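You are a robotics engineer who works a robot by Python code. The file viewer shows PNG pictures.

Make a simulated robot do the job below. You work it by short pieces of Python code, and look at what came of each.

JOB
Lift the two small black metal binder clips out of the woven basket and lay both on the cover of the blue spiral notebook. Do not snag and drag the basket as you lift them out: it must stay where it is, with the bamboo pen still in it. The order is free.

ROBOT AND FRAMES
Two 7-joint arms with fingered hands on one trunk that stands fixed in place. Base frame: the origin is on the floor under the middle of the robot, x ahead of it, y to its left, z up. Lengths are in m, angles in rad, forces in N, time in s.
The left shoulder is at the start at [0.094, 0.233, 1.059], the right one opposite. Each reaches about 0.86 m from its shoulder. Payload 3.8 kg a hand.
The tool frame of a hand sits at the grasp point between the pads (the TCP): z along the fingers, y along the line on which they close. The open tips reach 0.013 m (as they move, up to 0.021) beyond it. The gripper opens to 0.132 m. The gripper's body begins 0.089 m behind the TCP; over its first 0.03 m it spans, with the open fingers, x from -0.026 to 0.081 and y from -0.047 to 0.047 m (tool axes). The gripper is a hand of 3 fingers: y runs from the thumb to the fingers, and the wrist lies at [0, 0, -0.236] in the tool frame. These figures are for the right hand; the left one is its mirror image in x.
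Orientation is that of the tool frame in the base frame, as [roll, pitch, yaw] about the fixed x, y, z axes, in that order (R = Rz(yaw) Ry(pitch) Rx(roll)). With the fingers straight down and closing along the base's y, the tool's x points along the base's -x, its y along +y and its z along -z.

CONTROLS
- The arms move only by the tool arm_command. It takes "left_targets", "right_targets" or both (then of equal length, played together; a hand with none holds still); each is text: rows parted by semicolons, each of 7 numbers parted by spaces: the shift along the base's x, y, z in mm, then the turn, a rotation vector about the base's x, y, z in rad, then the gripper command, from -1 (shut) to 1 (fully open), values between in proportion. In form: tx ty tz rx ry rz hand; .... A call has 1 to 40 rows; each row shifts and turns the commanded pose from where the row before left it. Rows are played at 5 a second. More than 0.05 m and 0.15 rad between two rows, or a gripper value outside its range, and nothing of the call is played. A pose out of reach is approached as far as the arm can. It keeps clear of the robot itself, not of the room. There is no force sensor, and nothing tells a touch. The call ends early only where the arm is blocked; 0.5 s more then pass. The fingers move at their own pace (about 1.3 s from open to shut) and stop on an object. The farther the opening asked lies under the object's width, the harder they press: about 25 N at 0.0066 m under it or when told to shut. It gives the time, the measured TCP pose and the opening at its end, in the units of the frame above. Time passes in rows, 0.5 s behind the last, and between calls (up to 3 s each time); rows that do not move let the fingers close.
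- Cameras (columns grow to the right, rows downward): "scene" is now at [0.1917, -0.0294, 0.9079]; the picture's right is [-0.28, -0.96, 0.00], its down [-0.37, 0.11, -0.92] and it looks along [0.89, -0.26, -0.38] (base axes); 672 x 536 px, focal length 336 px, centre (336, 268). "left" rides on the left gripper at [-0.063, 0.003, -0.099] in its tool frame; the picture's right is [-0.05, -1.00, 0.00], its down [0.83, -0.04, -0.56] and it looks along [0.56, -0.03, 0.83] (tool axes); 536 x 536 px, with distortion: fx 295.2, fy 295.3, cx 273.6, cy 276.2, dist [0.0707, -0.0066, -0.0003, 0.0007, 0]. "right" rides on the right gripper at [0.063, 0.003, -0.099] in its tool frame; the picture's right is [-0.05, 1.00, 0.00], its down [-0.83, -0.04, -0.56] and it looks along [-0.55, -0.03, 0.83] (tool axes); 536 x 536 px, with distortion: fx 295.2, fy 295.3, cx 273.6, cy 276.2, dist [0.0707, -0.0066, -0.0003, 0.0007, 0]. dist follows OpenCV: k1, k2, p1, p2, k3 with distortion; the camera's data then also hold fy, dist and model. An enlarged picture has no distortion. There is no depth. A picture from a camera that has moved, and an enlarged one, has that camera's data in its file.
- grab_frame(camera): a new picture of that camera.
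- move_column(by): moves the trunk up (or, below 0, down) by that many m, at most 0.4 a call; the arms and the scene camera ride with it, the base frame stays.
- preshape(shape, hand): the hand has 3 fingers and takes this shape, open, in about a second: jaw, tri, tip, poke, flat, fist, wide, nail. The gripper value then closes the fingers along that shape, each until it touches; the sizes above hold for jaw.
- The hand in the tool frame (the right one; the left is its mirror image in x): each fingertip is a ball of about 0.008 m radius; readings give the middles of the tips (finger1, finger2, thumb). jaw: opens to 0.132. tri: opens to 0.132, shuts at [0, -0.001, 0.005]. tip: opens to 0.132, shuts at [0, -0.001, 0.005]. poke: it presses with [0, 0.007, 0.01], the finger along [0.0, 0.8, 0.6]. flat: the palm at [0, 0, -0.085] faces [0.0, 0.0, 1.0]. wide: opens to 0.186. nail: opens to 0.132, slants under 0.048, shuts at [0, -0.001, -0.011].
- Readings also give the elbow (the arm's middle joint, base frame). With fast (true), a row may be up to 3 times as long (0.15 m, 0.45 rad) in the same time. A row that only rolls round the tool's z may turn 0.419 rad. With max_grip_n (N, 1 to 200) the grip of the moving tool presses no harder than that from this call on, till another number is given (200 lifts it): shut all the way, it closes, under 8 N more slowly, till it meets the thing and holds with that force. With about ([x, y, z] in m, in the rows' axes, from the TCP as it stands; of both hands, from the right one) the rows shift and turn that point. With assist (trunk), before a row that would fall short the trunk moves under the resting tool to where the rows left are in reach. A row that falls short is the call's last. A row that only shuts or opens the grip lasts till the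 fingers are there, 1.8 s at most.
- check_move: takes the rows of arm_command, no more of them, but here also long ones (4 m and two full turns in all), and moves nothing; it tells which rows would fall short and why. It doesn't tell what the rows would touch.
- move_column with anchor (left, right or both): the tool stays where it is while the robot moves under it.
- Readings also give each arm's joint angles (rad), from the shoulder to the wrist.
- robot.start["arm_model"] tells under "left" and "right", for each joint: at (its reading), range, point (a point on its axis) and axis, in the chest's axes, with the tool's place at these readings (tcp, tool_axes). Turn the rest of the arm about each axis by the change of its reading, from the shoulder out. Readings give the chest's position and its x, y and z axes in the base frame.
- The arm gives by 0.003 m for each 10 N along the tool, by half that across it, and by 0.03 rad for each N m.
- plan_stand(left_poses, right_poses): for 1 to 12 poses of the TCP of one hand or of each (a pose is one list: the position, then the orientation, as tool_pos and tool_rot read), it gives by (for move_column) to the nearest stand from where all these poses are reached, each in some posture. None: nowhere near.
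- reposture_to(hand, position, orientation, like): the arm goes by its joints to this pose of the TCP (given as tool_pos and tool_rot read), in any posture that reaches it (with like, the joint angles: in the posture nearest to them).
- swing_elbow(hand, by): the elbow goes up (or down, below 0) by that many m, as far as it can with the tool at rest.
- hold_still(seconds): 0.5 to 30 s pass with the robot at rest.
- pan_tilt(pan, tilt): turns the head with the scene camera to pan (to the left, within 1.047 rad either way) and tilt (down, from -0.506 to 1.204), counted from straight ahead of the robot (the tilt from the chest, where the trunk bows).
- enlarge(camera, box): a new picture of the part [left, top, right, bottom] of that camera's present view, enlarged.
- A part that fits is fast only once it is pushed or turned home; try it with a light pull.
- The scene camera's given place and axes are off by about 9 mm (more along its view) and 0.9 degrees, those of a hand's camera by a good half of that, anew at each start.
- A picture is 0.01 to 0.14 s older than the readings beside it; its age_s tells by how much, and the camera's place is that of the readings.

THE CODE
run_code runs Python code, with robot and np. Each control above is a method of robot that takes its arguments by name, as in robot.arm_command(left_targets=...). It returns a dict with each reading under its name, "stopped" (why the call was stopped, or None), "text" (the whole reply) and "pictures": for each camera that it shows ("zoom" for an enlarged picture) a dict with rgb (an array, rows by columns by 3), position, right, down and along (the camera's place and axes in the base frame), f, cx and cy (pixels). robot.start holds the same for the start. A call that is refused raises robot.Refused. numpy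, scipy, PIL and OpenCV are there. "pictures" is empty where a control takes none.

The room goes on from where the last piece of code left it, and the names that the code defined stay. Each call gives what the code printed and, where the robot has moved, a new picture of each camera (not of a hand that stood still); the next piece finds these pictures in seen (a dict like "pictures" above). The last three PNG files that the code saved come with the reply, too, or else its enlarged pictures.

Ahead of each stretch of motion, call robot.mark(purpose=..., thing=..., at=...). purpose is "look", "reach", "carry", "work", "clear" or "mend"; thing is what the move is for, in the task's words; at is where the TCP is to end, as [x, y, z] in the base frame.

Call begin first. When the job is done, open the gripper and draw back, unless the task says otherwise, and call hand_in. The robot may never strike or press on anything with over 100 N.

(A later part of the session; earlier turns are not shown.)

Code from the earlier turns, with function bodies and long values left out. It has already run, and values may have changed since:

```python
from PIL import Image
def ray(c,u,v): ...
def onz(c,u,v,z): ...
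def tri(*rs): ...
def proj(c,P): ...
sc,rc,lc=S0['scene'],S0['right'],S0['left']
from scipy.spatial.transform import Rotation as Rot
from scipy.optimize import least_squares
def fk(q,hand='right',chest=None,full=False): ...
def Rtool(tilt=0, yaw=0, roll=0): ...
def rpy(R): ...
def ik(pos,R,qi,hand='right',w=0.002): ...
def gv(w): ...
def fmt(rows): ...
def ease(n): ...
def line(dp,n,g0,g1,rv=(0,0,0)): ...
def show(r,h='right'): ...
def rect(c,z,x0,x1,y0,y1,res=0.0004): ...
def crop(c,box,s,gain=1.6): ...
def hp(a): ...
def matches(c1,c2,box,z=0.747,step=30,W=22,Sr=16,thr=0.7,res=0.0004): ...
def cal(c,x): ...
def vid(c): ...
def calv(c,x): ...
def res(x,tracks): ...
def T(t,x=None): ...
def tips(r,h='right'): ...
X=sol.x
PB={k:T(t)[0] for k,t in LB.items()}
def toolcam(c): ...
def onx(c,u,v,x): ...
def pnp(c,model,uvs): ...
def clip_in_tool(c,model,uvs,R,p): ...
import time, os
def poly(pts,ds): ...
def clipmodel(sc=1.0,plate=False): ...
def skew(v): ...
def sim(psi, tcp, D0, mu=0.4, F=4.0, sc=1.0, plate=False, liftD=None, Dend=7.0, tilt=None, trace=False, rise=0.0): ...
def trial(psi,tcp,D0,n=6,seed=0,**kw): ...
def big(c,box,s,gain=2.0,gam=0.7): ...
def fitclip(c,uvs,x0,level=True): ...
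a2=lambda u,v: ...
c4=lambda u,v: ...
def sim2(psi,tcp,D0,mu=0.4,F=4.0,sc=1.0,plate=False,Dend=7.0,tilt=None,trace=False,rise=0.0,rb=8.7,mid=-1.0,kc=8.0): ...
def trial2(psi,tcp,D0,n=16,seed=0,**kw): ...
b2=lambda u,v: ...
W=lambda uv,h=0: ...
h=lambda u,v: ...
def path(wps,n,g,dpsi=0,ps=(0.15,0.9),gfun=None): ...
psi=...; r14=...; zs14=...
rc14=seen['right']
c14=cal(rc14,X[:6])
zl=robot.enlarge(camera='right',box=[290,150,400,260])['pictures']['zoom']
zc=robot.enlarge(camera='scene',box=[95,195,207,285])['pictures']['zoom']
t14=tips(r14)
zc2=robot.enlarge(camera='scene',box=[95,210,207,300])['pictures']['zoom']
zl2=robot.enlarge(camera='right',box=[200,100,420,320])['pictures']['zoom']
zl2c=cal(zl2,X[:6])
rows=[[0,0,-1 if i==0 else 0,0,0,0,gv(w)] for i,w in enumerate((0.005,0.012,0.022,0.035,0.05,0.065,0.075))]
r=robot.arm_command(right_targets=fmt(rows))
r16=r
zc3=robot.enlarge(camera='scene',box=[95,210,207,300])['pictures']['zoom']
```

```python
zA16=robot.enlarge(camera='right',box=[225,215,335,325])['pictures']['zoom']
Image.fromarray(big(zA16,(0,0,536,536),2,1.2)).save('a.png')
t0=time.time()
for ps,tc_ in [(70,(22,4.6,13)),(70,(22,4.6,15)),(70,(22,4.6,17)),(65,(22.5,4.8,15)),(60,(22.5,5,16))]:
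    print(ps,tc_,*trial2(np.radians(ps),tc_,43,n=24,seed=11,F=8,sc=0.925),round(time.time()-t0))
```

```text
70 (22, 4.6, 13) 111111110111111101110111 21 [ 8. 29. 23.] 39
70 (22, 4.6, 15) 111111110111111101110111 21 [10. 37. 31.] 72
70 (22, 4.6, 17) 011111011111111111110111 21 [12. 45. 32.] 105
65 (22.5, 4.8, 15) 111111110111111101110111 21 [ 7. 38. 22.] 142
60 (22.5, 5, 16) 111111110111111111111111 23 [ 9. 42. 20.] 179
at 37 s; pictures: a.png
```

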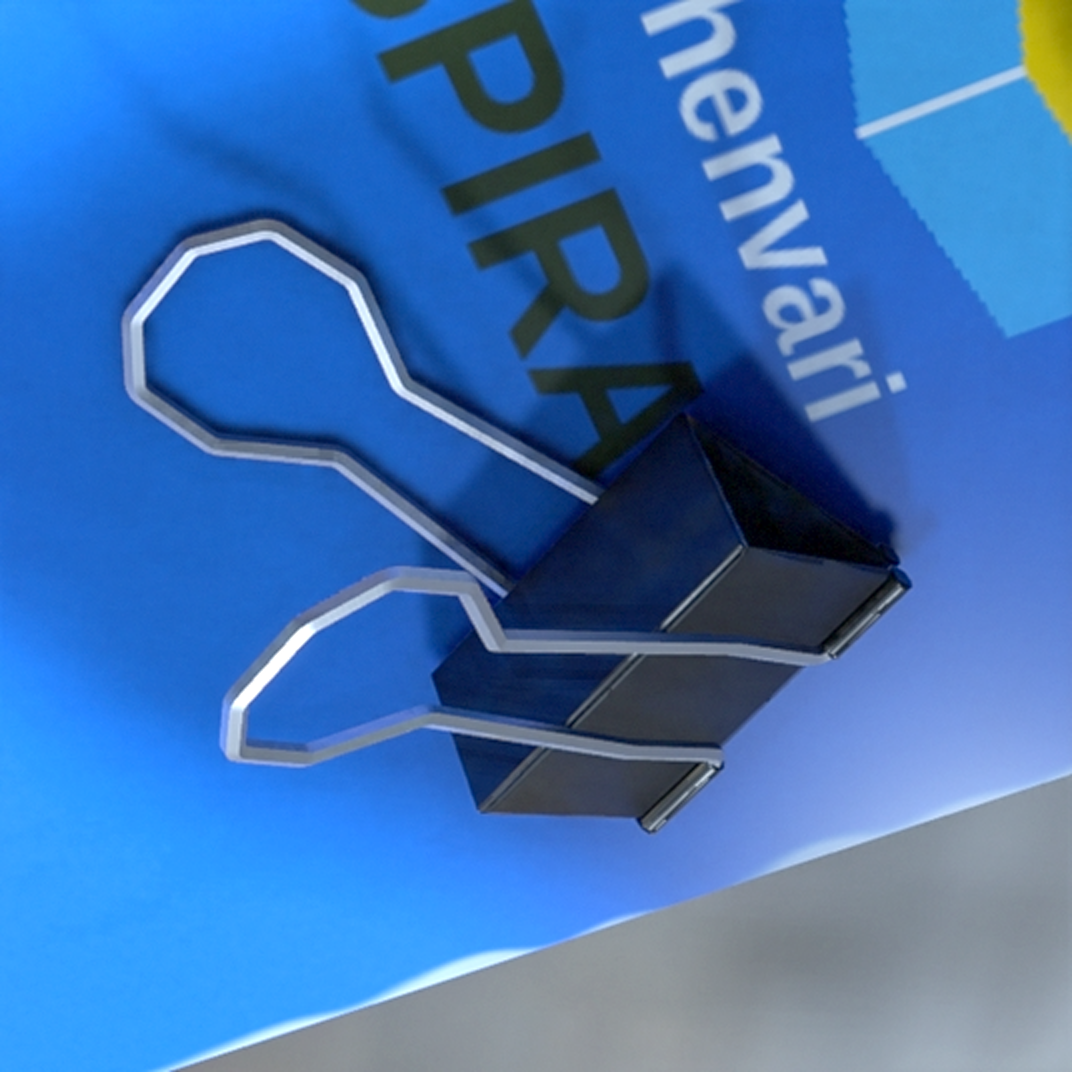

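```python
R16=Rot.from_euler('xyz',r16['right_tool_rot']).as_matrix();p16=np.array(r16['right_tool_pos'])
P16,t16=fitclip(zA16,{'bl':h(746,545),'br':h(482,812),'blb':h(688,415),'brb':h(434,675),'ut':h(266,664),'lt':h(162,288),'nl':h(500,642),'nr':h(430,717)},[-12,20,30,-0.9])
for q in [(0,-10.4,0),(0,10.4,0),(15,0,0),(31.5,0,26),(40,0,0)]: print(q,p16+R16@P16(q)/1000)
zn=P16((0,0,0))[2]/1000
print('edge',[p16+R16@onz(t16,*h(*uv),zn) for uv in [(650,912),(1070,773)]])
robot.mark(purpose='reach',thing='second binder clip',at=[0.626,-0.378,0.775])
psi_new=np.radians(64)
tgt=np.array([0.6263,-0.3780,0.803])
rows,Pp=path([p16,[0.619,0.073,0.815],[0.62,0.03,0.875],[0.622,-0.08,0.912],[0.624,-0.20,0.915],[0.626,-0.32,0.892],[0.6263,-0.372,0.845],tgt],20,0,psi_new-psi,gfun=lambda s:gv(np.interp(s,[0.25,0.7],[0.075,0.0265])))
print(Pp,np.linalg.norm(np.array(rows)[:,:3],axis=1).max())
c=robot.check_move(right_targets=fmt(rows)+'; 0 0 -30 0 0 0 -1');print(c['text'])
if 'every row' in c['text']:
    r=robot.arm_command(right_targets=fmt(rows));show(r);r17=r;psi=psi_new
    zB17=robot.enlarge(camera='right',box=[190,140,350,300])['pictures']['zoom']
    Image.fromarray(big(zB17,(0,0,536,536),2,1.4)).save('a.png')
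```

```text
fit [-26.4275  17.6183  26.1227  -0.8611] rms 3.032431058513064
(0, -10.4, 0) [0.592  0.0896 0.7507]
(0, 10.4, 0) [0.6026 0.1075 0.7507]
(15, 0, 0) [0.6102 0.0909 0.7507]
(31.5, 0, 26) [0.6244 0.0825 0.7767]
(40, 0, 0) [0.6317 0.0782 0.7507]
edge [array([0.6012, 0.1151, 0.7507]), array([0.5799, 0.1022, 0.7507])]
[[ 0.6193  0.0756  0.7768]
 [ 0.6191  0.0753  0.7891]
 [ 0.619   0.074   0.8062]
 [ 0.6191  0.0699  0.8268]
 [ 0.6194  0.0555  0.8509]
 [ 0.6199  0.0333  0.8726]
 [ 0.6205  0.007   0.888 ]
 [ 0.6211 -0.0273  0.9017]
 [ 0.6217 -0.0655  0.9106]
 [ 0.6224 -0.1037  0.913 ]
 [ 0.6231 -0.143   0.9143]
 [ 0.6237 -0.1825  0.9149]
 [ 0.6244 -0.2213  0.9141]
 [ 0.6251 -0.2598  0.9087]
 [ 0.6257 -0.2949  0.9002]
 [ 0.626  -0.3243  0.8902]
 [ 0.6262 -0.3514  0.8729]
 [ 0.6263 -0.3691  0.852 ]
 [ 0.6263 -0.3749  0.8331]
 [ 0.6263 -0.3774  0.8157]
 [ 0.6263 -0.378   0.803 ]] 39.534695232801944
every row is in reach
right fingertips at the last pose, as now bent (base frame): [[0.581, -0.368, 0.767], [0.592, -0.347, 0.767], [0.668, -0.397, 0.768]]
stopped None t 41.9
  tool_pos [0.6274, -0.3778, 0.8028]
  tool_rot [3.139, 0.0, -2.022]
  width 0.0264
  shape jaw
  fingertips [[0.0119, 0.0211, 0.0049], [-0.0121, 0.0212, 0.006], [0.0002, -0.0215, 0.004]]
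  joint angles [1.716, 1.197, -1.103, 1.141, -1.593, 1.571, 0.789]
at 42 s; pictures: scene, right, a.png
```

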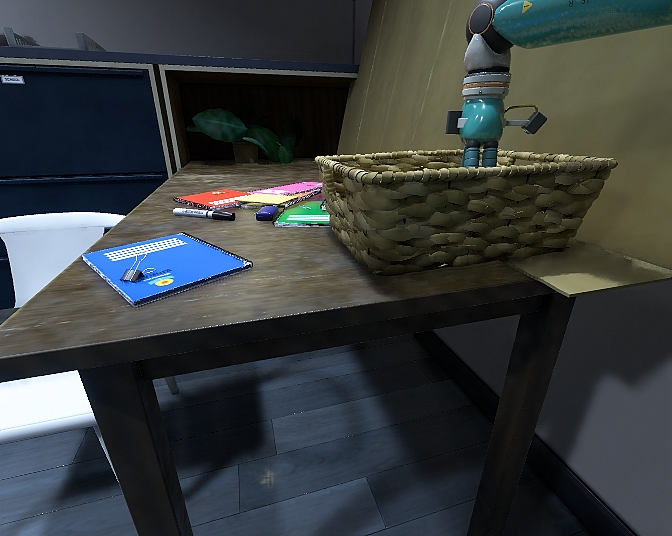

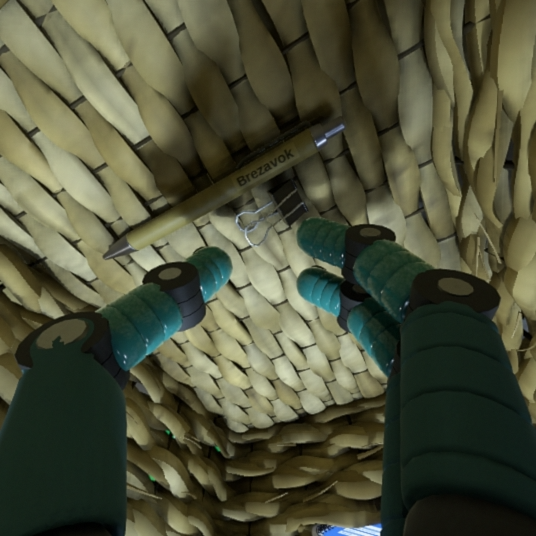

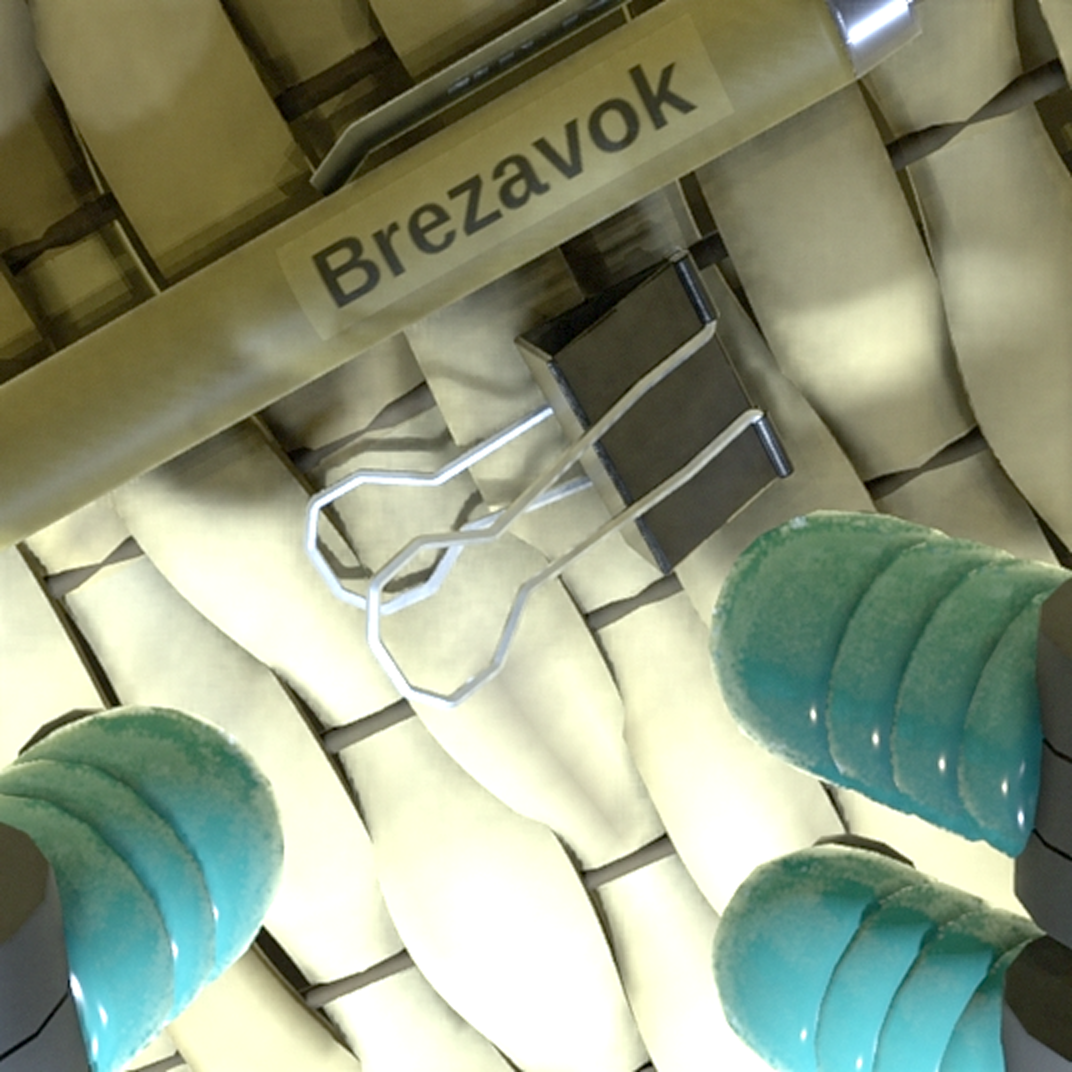

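```python
R17=Rot.from_euler('xyz',r17['right_tool_rot']).as_matrix();p17=np.array(r17['right_tool_pos'])
uv17={'fl':h(683,253),'fr':h(790,473),'bl':h(549,358),'br':h(666,572),'ut':h(389,666),'lt':h(322,562),'nl':h(496,535),'nr':h(524,591)}
C17=clip_in_tool(zB17,PB,uv17,R17,p17)
for k,v in C17.items(): print(k,v*1000,p17+R17@v,PB[k])
# translation-only fit
obj=np.array([R17.T@(PB[k]-p17) for k in uv17]);tt=toolcam(zB17)
sB=least_squares(lambda x:np.concatenate([proj(tt,o_+x)-np.array(uv) for o_,uv in zip(obj,uv17.values())]),np.zeros(3),x_scale=0.001)
print('shift',R17@sB.x*1000,np.sqrt(np.mean(sB.fun**2)))
print([onz(tt,*uv,z)*1000 for uv,z in [(h(840,640),0.005),(h(830,960),0.005),(h(155,835),0.0042)]])
```

```text
rms px 1.5333282311069791
fl [23.2385 12.8327 47.2178] [ 0.6056 -0.3931  0.7556] [ 0.6041 -0.3924  0.7574]
fr [ 6.0409 20.8648 48.8412] [ 0.6059 -0.3741  0.754 ] [ 0.6042 -0.3734  0.7559]
bl [18.2384  2.7057 40.0099] [ 0.6169 -0.393   0.7628] [ 0.6155 -0.3922  0.7646]
br [ 0.9559 10.8126 40.037 ] [ 0.6172 -0.3739  0.7628] [ 0.6155 -0.3731  0.7647]
ut [ 1.6678 -9.4794 26.0961] [ 0.6351 -0.3834  0.7767] [ 0.6336 -0.3825  0.7784]
lt [ -0.8717 -16.8517  49.1724] [ 0.6428 -0.3843  0.7536] [ 0.6412 -0.3832  0.7553]
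nl [ 8.0945 -1.9774 32.7853] [ 0.6256 -0.3859  0.77  ] [ 0.6241 -0.3851  0.7718]
nr [ 3.3724  0.1665 32.9131] [ 0.6257 -0.3807  0.7699] [ 0.6241 -0.3799  0.7717]
shift [ 1.6038 -0.7688 -1.943 ] 1.6520989796810421
[array([12.5366, 19.5265,  5.    ]), array([-10.5288,  19.7015,   5.    ]), array([  1.3987, -22.4936,   4.2   ])]
at 42 s; pictures: none, as the robot has not moved
```

```python
g=gv(0.0265)
rows=[[0,0,dz,0,0,0,g] for dz in (-7,-10,-7.5,-4)]
r=robot.arm_command(right_targets=fmt(rows));show(r);r18=r
zB18=robot.enlarge(camera='right',box=[190,180,350,340])['pictures']['zoom']
Image.fromarray(big(zB18,(0,0,536,536),2,1.4)).save('a.png')
```

```text
stopped None t 43.0
  tool_pos [0.6275, -0.3769, 0.773]
  tool_rot [3.138, -0.001, -2.022]
  width 0.0264
  shape jaw
  fingertips [[0.0119, 0.0211, 0.0049], [-0.0121, 0.0212, 0.006], [0.0002, -0.0215, 0.004]]
  joint angles [1.672, 1.176, -1.112, 1.127, -1.606, 1.518, 0.782]
at 43 s; pictures: scene, right, a.png
```

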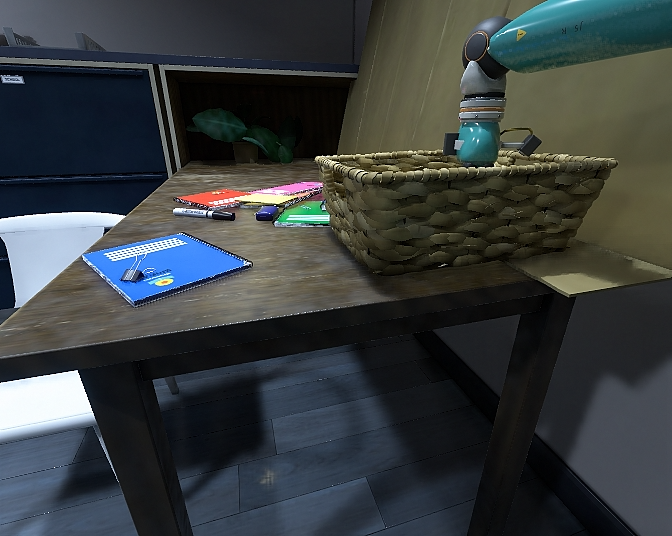

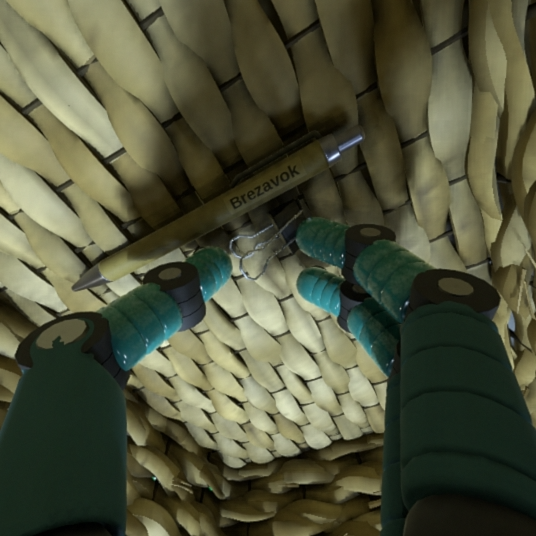

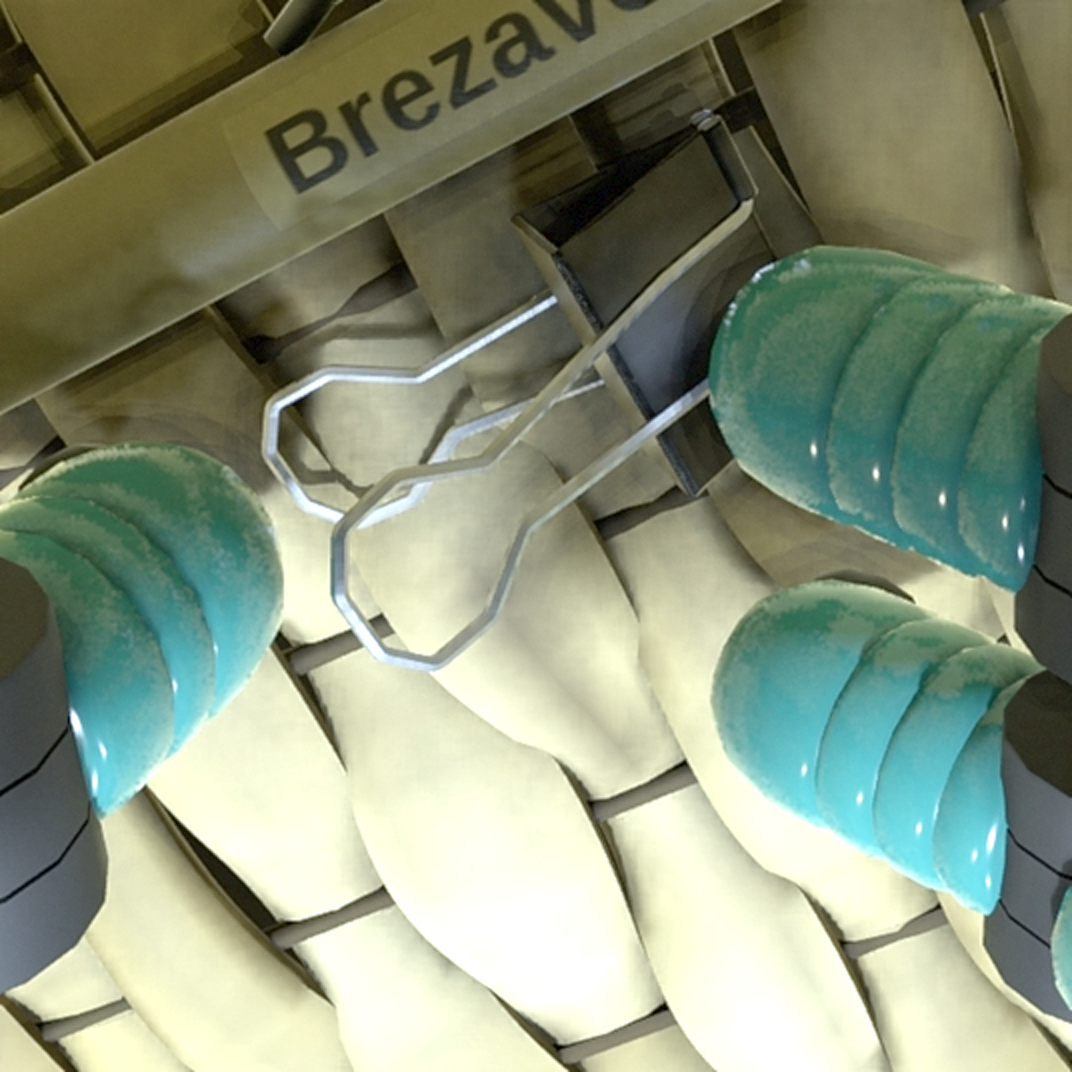

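```python
R18=Rot.from_euler('xyz',r18['right_tool_rot']).as_matrix();p18=np.array(r18['right_tool_pos'])
uv18={'fl':h(712,117),'bl':h(554,252),'br':h(694,496),'ut':h(360,625),'lt':h(286,476),'nl':h(491,458),'nr':h(528,527)}
obj=np.array([R18.T@(PB[k]-p18) for k in uv18]);tt=toolcam(zB18)
sB=least_squares(lambda x:np.concatenate([proj(tt,o_+x)-np.array(uv) for o_,uv in zip(obj,uv18.values())]),np.zeros(3),x_scale=0.001)
sh=R18@sB.x;print('shift',sh*1000,np.sqrt(np.mean(sB.fun**2)))
oB=np.array([0.60415,-0.3827,0.7548])+sh
rel_=(p18+R18@np.array([0.0009,-0.001,0.005])-oB)*1000;print('hand in clip frame',rel_)
if np.abs(rel_-[22.3,4.8,14.8]).max()<1.3:
    r=robot.arm_command(right_targets=fmt([[0,0,0,0,0,0,-1],[0,0,0,0,0,0,-1]]),max_grip_n=8);show(r);r19=r
    zB19=robot.enlarge(camera='right',box=[190,180,350,340])['pictures']['zoom']
    Image.fromarray(big(zB19,(0,0,536,536),2,1.4)).save('a.png')
```

```text
shift [ 1.1368 -0.1924 -2.1706] 1.5817952259523285
hand in clip frame [22.7023  4.7497 15.3679]
stopped None t 44.5
  tool_pos [0.6275, -0.3773, 0.7746]
  tool_rot [3.139, 0.001, -2.023]
  width 0.0053
  shape jaw
  fingertips [[0.0119, 0.0139, 0.0051], [-0.012, 0.0053, 0.0046], [0.0005, -0.0087, 0.0029]]
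  joint angles [1.672, 1.176, -1.11, 1.129, -1.606, 1.52, 0.784]
at 45 s; pictures: scene, right, a.png
```

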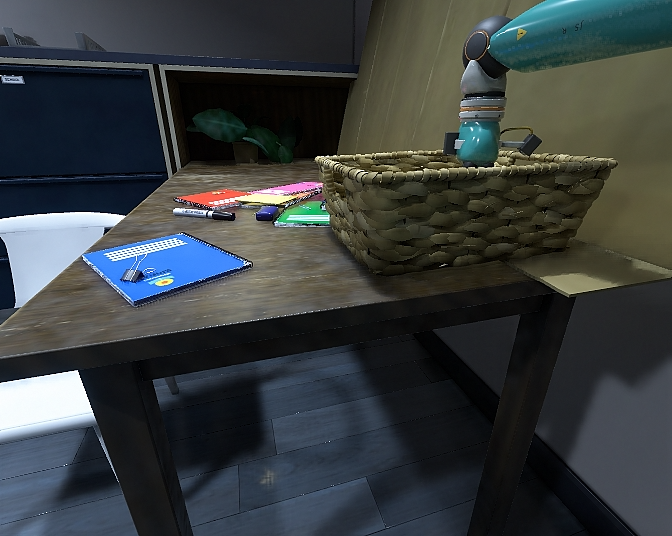

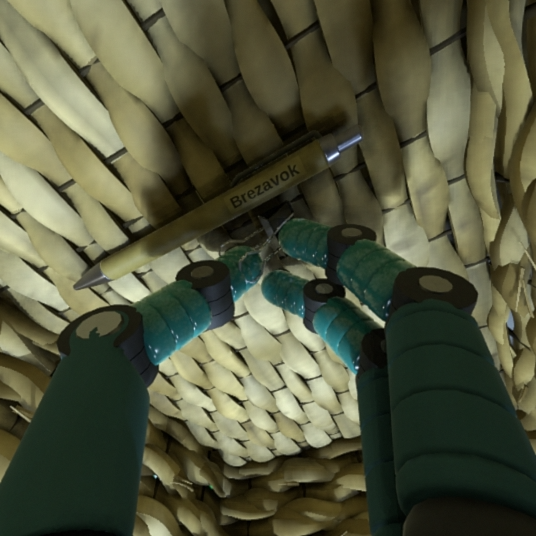

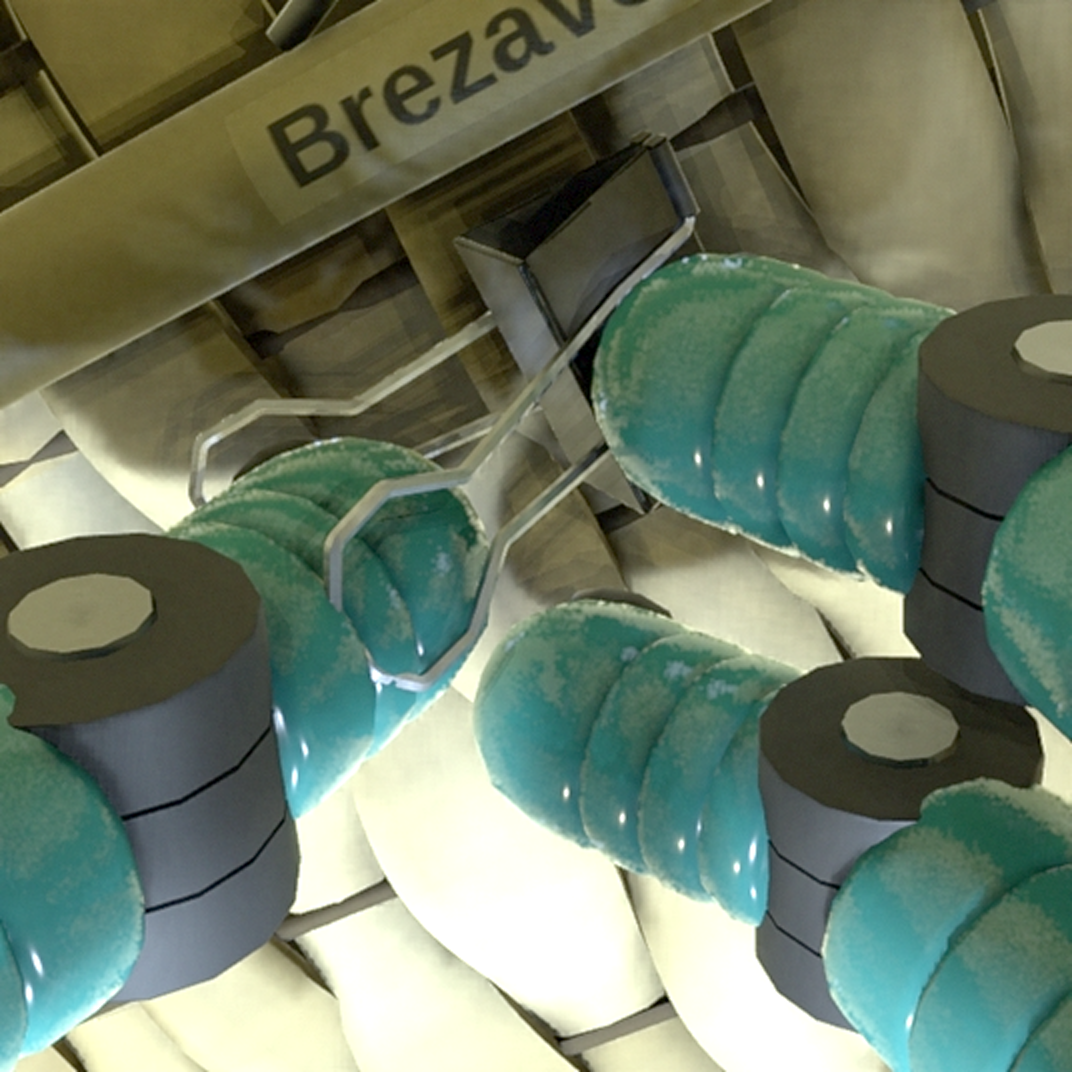

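```python
robot.mark(purpose='carry',thing='second binder clip',at=[0.64,0.035,0.777])
rows=[[0,0,dz,0,0,0,-1] for dz in (1.5,1.5,1.5,1.5,1.5,1.5)]
r=robot.arm_command(right_targets=fmt(rows));show(r);r20=r
zB20=robot.enlarge(camera='right',box=[190,180,350,340])['pictures']['zoom']
Image.fromarray(big(zB20,(0,0,536,536),2,1.4)).save('a.png')
```

```text
stopped None t 46.2
  tool_pos [0.6259, -0.3775, 0.7811]
  tool_rot [3.139, 0.001, -2.023]
  width 0.0
  shape jaw
  fingertips [[0.0122, 0.0077, 0.0039], [-0.0123, 0.0028, 0.0041], [0.0001, -0.0044, 0.0028]]
  joint angles [1.682, 1.185, -1.107, 1.134, -1.602, 1.532, 0.785]
at 46 s; pictures: scene, right, a.png
```

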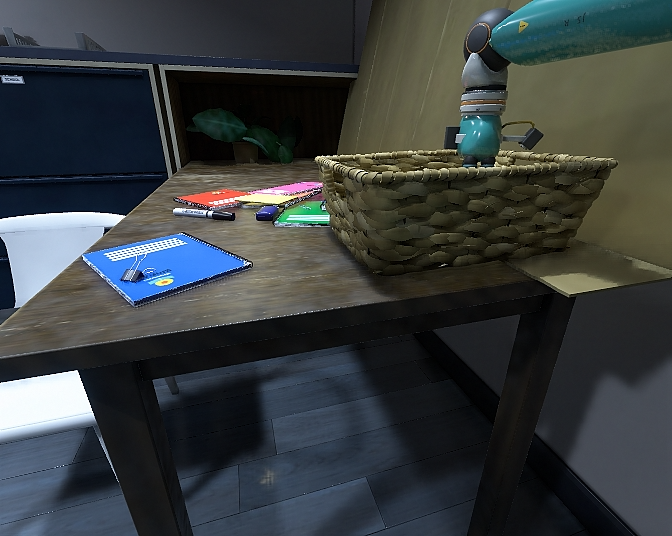

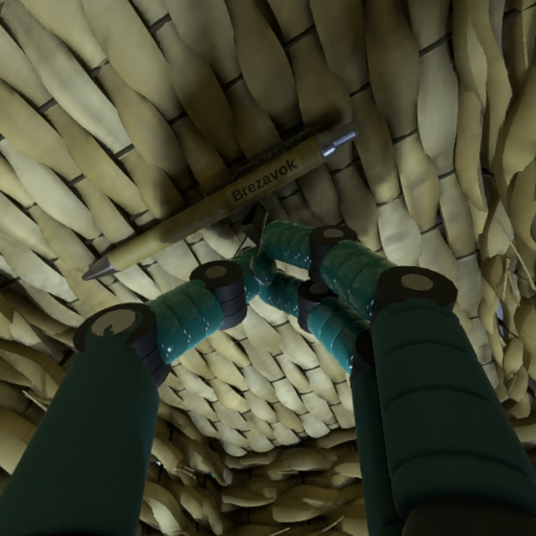

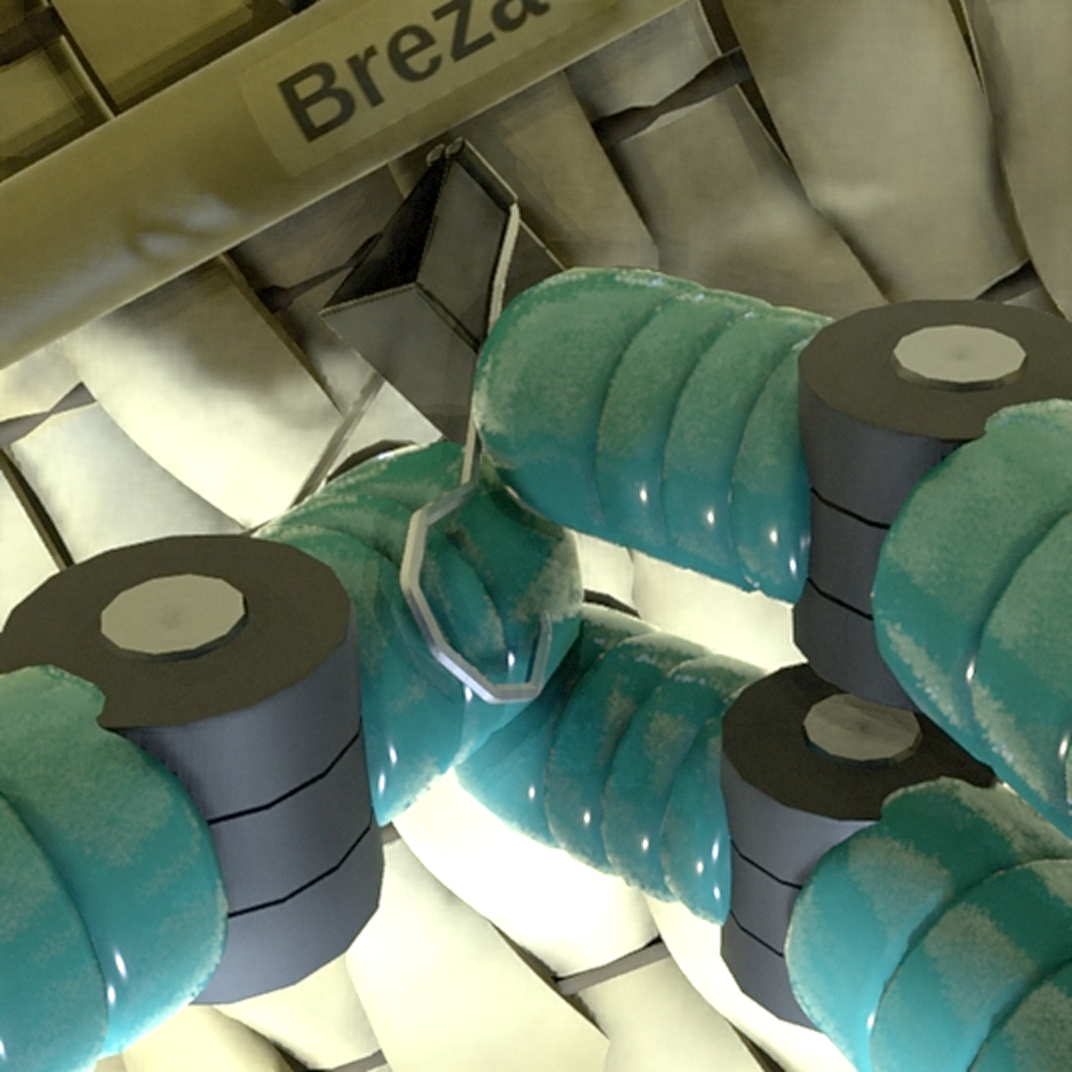

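```python
rows=[[0,0,dz,0,0,0,-1] for dz in (5,8,8,8)]
r=robot.arm_command(right_targets=fmt(rows));show(r);r21=r
zB21=robot.enlarge(camera='right',box=[190,180,350,340])['pictures']['zoom']
Image.fromarray(big(zB21,(0,0,536,536),2,1.4)).save('a.png')
```

```text
stopped None t 47.5
  tool_pos [0.6266, -0.3775, 0.8119]
  tool_rot [3.139, 0.001, -2.023]
  width 0.0
  shape jaw
  fingertips [[0.0122, 0.0077, 0.0039], [-0.0123, 0.0028, 0.0041], [0.0001, -0.0044, 0.0028]]
  joint angles [1.726, 1.204, -1.094, 1.145, -1.592, 1.588, 0.789]
at 47 s; pictures: scene, right, a.png
```

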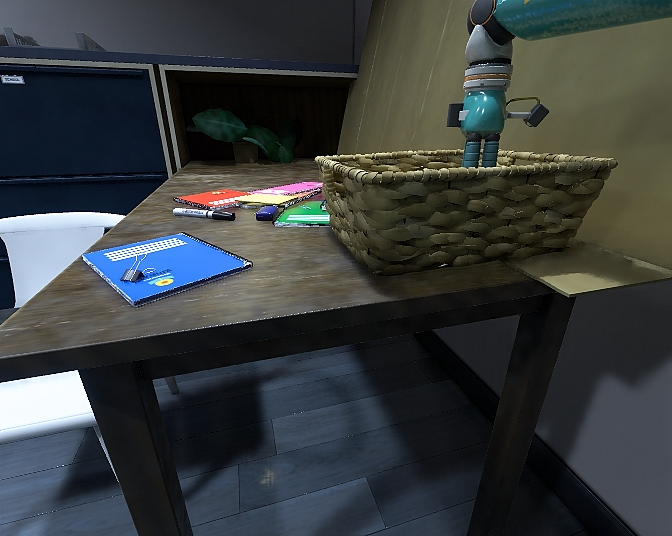

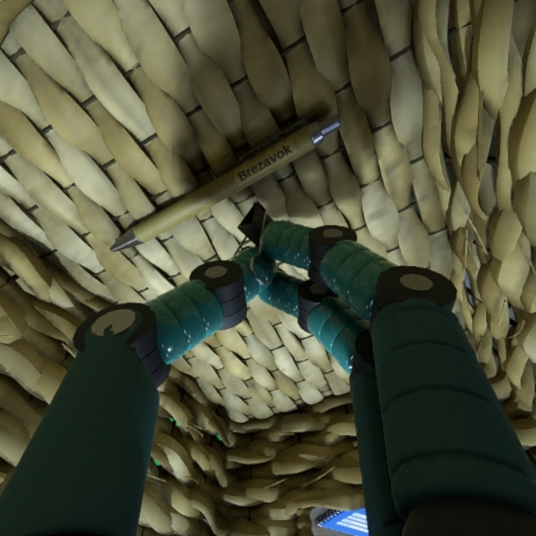

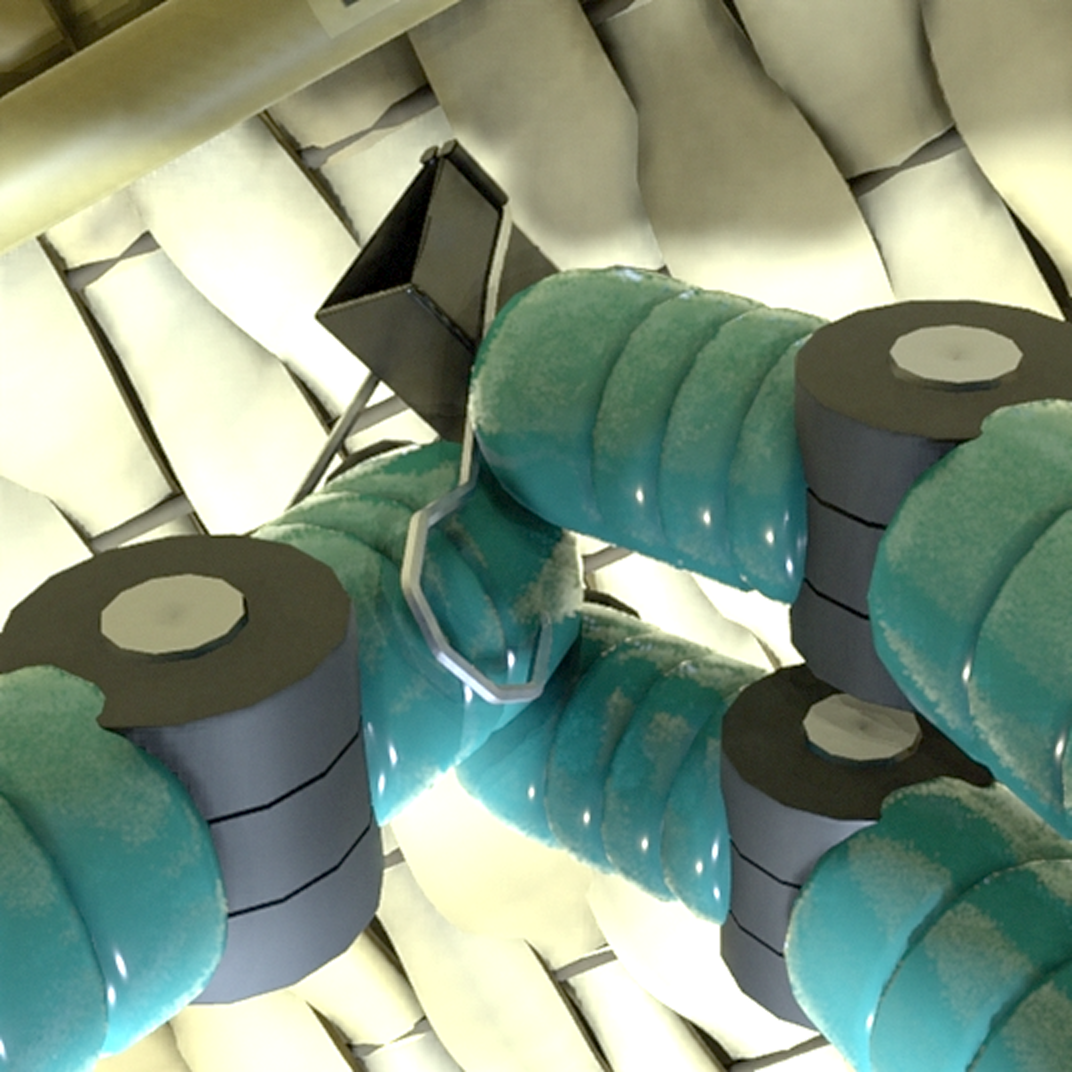

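```python
p21=np.array(r21['right_tool_pos'])
robot.mark(purpose='carry',thing='second binder clip',at=[0.642,0.038,0.778])
psi_new=np.radians(86)
rows,Pp=path([p21,[0.627,-0.372,0.87],[0.629,-0.32,0.92],[0.633,-0.19,0.932],[0.637,-0.08,0.917],[0.640,0.005,0.868],[0.642,0.033,0.822],[0.642,0.037,0.795]],21,-1,psi_new-psi)
print(Pp,np.linalg.norm(np.array(rows)[:,:3],axis=1).max())
c=robot.check_move(right_targets=fmt(rows)+'; 0 0 -20 0 0 0 -1');print(c['text'])
if 'every row' in c['text']:
    r=robot.arm_command(right_targets=fmt(rows));show(r);r22=r;psi=psi_new
    zc4=robot.enlarge(camera='scene',box=[110,210,222,300])['pictures']['zoom']
    Image.fromarray(big(zc4,(0,0,672,536),1.6,1.3)).save('b.png')
```

```text
[[ 0.6266 -0.3775  0.8119]
 [ 0.6266 -0.3773  0.8235]
 [ 0.6267 -0.3763  0.8396]
 [ 0.6269 -0.374   0.8584]
 [ 0.6271 -0.3691  0.8784]
 [ 0.6278 -0.3518  0.901 ]
 [ 0.6288 -0.3257  0.9183]
 [ 0.6297 -0.2982  0.924 ]
 [ 0.6307 -0.2654  0.9281]
 [ 0.6318 -0.2294  0.9309]
 [ 0.6329 -0.1931  0.932 ]
 [ 0.6341 -0.1575  0.9304]
 [ 0.6355 -0.122   0.9256]
 [ 0.6367 -0.0885  0.9189]
 [ 0.6378 -0.0573  0.9095]
 [ 0.6387 -0.0282  0.8943]
 [ 0.6396 -0.0042  0.8766]
 [ 0.6405  0.0133  0.8586]
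 [ 0.6416  0.0267  0.8385]
 [ 0.642   0.0334  0.8204]
 [ 0.642   0.0361  0.8057]
 [ 0.642   0.037   0.795 ]] 36.36441549319481
every row is in reach
right fingertips at the last pose, as now bent (base frame): [[0.635, 0.026, 0.771], [0.639, 0.05, 0.771], [0.647, 0.037, 0.773]]
stopped None t 52.1
  tool_pos [0.6417, 0.0382, 0.795]
  tool_rot [-3.138, -0.005, -1.64]
  width 0.0
  shape jaw
  fingertips [[0.0122, 0.0077, 0.0039], [-0.0123, 0.0028, 0.0041], [0.0001, -0.0044, 0.0028]]
  joint angles [2.044, 0.244, -1.208, 0.571, -1.7, 1.569, 0.824]
at 52 s; pictures: scene, right, b.png
```

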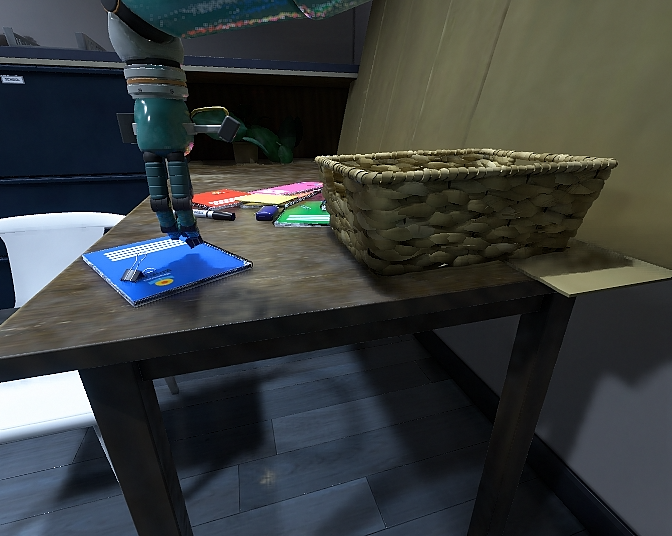

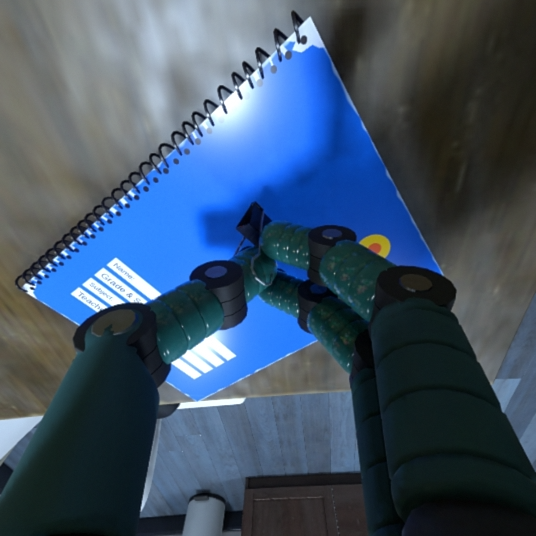

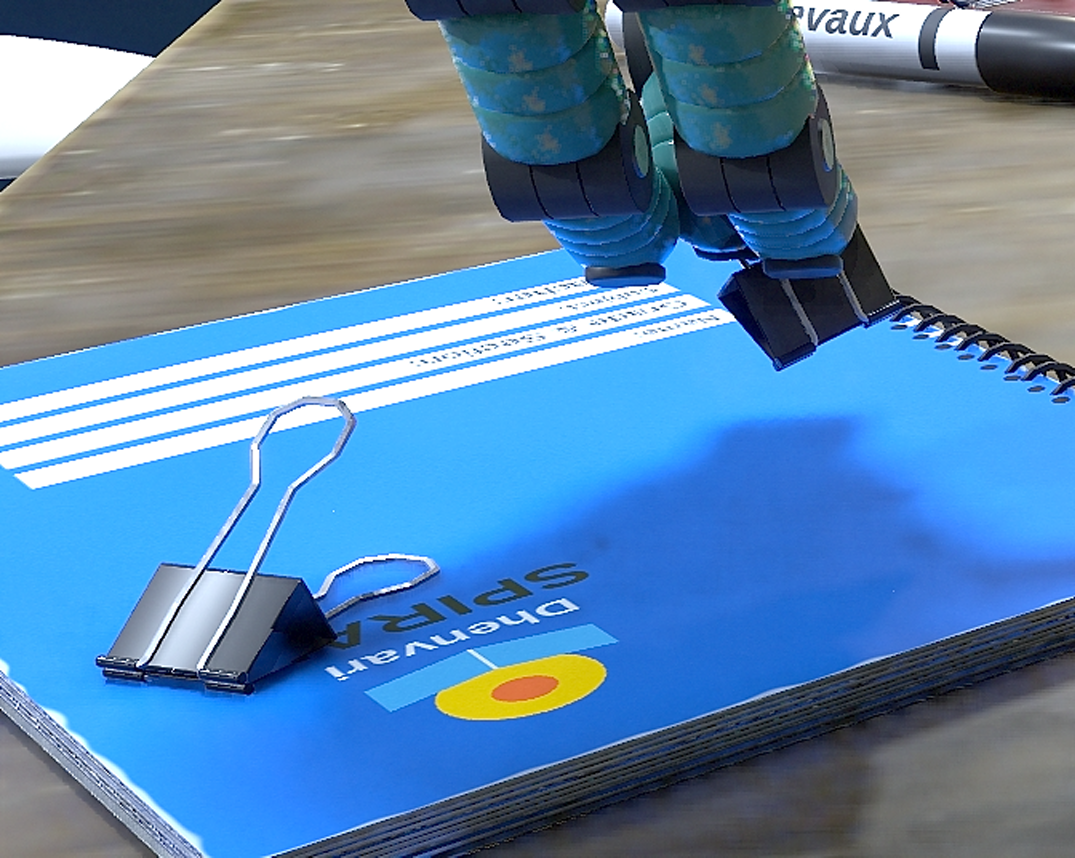

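```python
rows=[[1,3,-6,0,0,0,-1],[1,3.5,-6,0,0,0,-1],[0,1,-3.5,0,0,0,-1],[0,0,-2,0,0,0,-1]]
print(robot.check_move(right_targets=fmt(rows))['text'])
r=robot.arm_command(right_targets=fmt(rows));show(r)
zc5=robot.enlarge(camera='scene',box=[110,210,222,300])['pictures']['zoom']
Image.fromarray(big(zc5,(0,0,672,536),1.6,1.3)).save('a.png')
robot.mark(purpose='clear',thing='second binder clip',at=[0.644,0.046,0.777])
rows=[[0,0,0,0,0,0,gv(w)] for w in (0.008,0.022,0.045,0.068)]
r=robot.arm_command(right_targets=fmt(rows));show(r);r23=r
zc6=robot.enlarge(camera='scene',box=[110,210,222,300])['pictures']['zoom']
Image.fromarray(big(zc6,(0,0,672,536),1.6,1.3)).save('b.png')
```

```text
every row is in reach
right fingertips at the last pose, as now bent (base frame): [[0.637, 0.033, 0.773], [0.641, 0.057, 0.773], [0.649, 0.045, 0.775]]
stopped None t 53.2
  tool_pos [0.6457, 0.0463, 0.7764]
  tool_rot [-3.139, -0.003, -1.64]
  width 0.0
  shape jaw
  fingertips [[0.0122, 0.0077, 0.0039], [-0.0123, 0.0028, 0.0041], [0.0001, -0.0044, 0.0028]]
  joint angles [2.049, 0.148, -1.215, 0.391, -1.703, 1.529, 0.738]
stopped None t 56.0
  tool_pos [0.6459, 0.0461, 0.7766]
  tool_rot [-3.138, -0.003, -1.64]
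  width 0.068
  shape jaw
  fingertips [[0.0122, 0.0422, 0.0055], [-0.0122, 0.0415, 0.005], [0.0003, -0.0428, 0.0041]]
  joint angles [2.049, 0.15, -1.216, 0.393, -1.703, 1.529, 0.74]
at 56 s; pictures: scene, right, a.png, b.png
```

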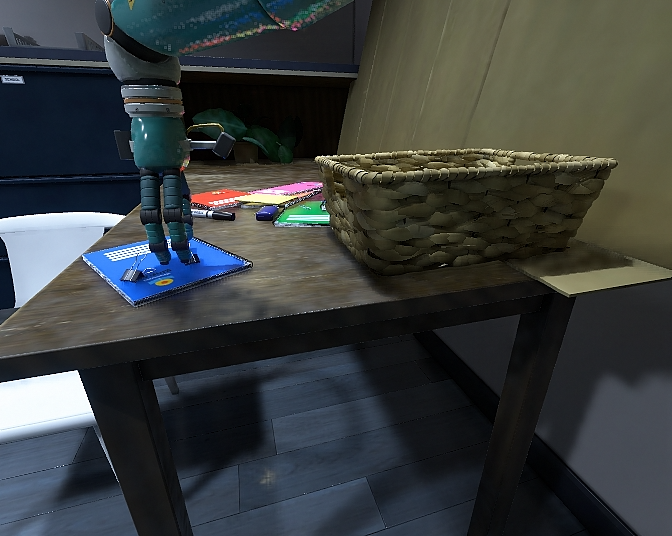

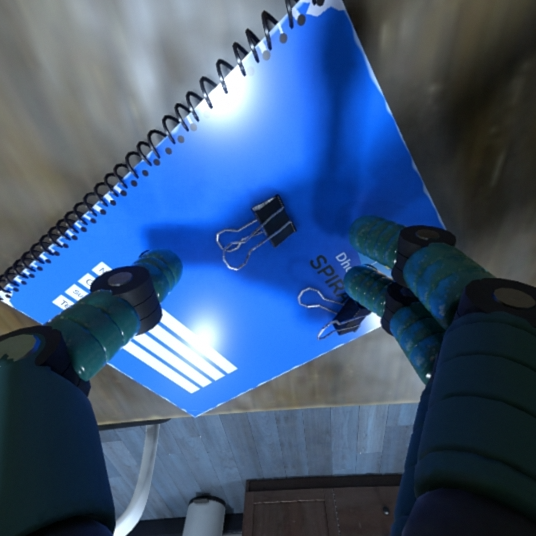

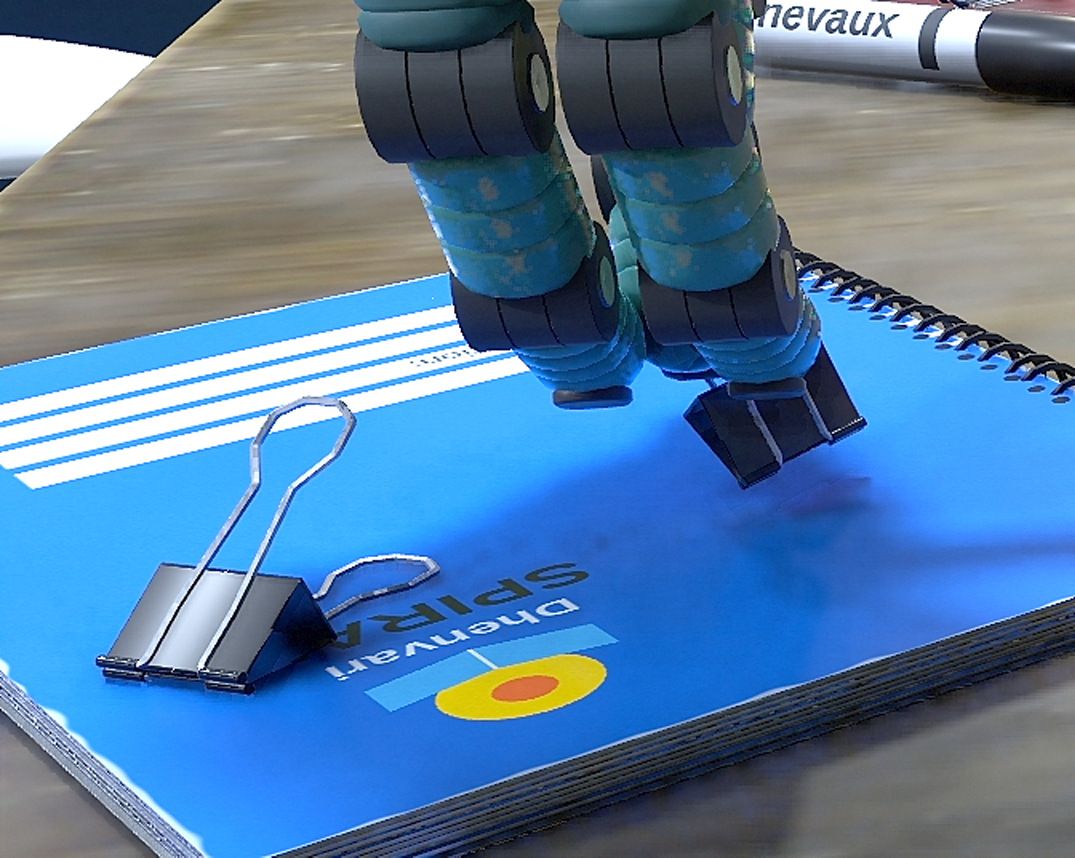

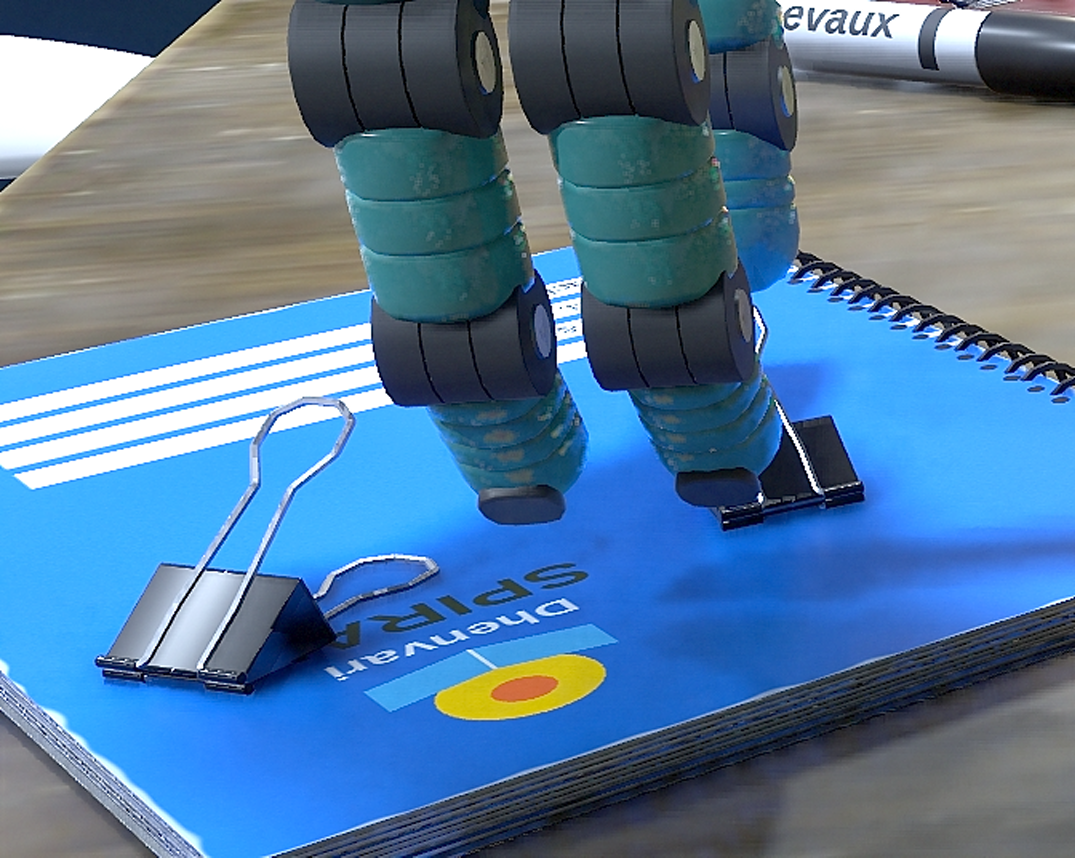

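```python
p23=np.array(r23['right_tool_pos']);tgt=[0.53,-0.02,0.94]
robot.mark(purpose='clear',thing='binder clips on the blue notebook',at=tgt)
rows,Pp=path([p23,[0.642,0.045,0.815],[0.615,0.03,0.875],tgt],10,0,0,gfun=lambda s:gv(np.interp(s,[0.3,0.8],[0.068,0.132])))
c=robot.check_move(right_targets=fmt(rows));print(c['text'])
if 'every row' in c['text']:
    r=robot.arm_command(right_targets=fmt(rows));show(r)
    robot.enlarge(camera='scene',box=[70,190,270,330])
    zb=robot.enlarge(camera='scene',box=[300,120,640,300])
```

```text
every row is in reach
right fingertips at the last pose, as now bent (base frame): [[0.486, -0.03, 0.935], [0.488, -0.006, 0.935], [0.572, -0.024, 0.936]]
stopped None t 58.6
  tool_pos [0.5283, -0.0219, 0.94]
  tool_rot [-3.138, -0.003, -1.64]
  width 0.1322
  shape jaw
  fingertips [[0.0118, 0.0738, 0.0052], [-0.0122, 0.0741, 0.0058], [-0.0003, -0.0757, 0.0043]]
  joint angles [2.164, 0.744, -1.187, 1.485, -1.417, 1.758, 1.314]
at 59 s; pictures: scene, right, 122_zoom.png, 123_zoom.png
```

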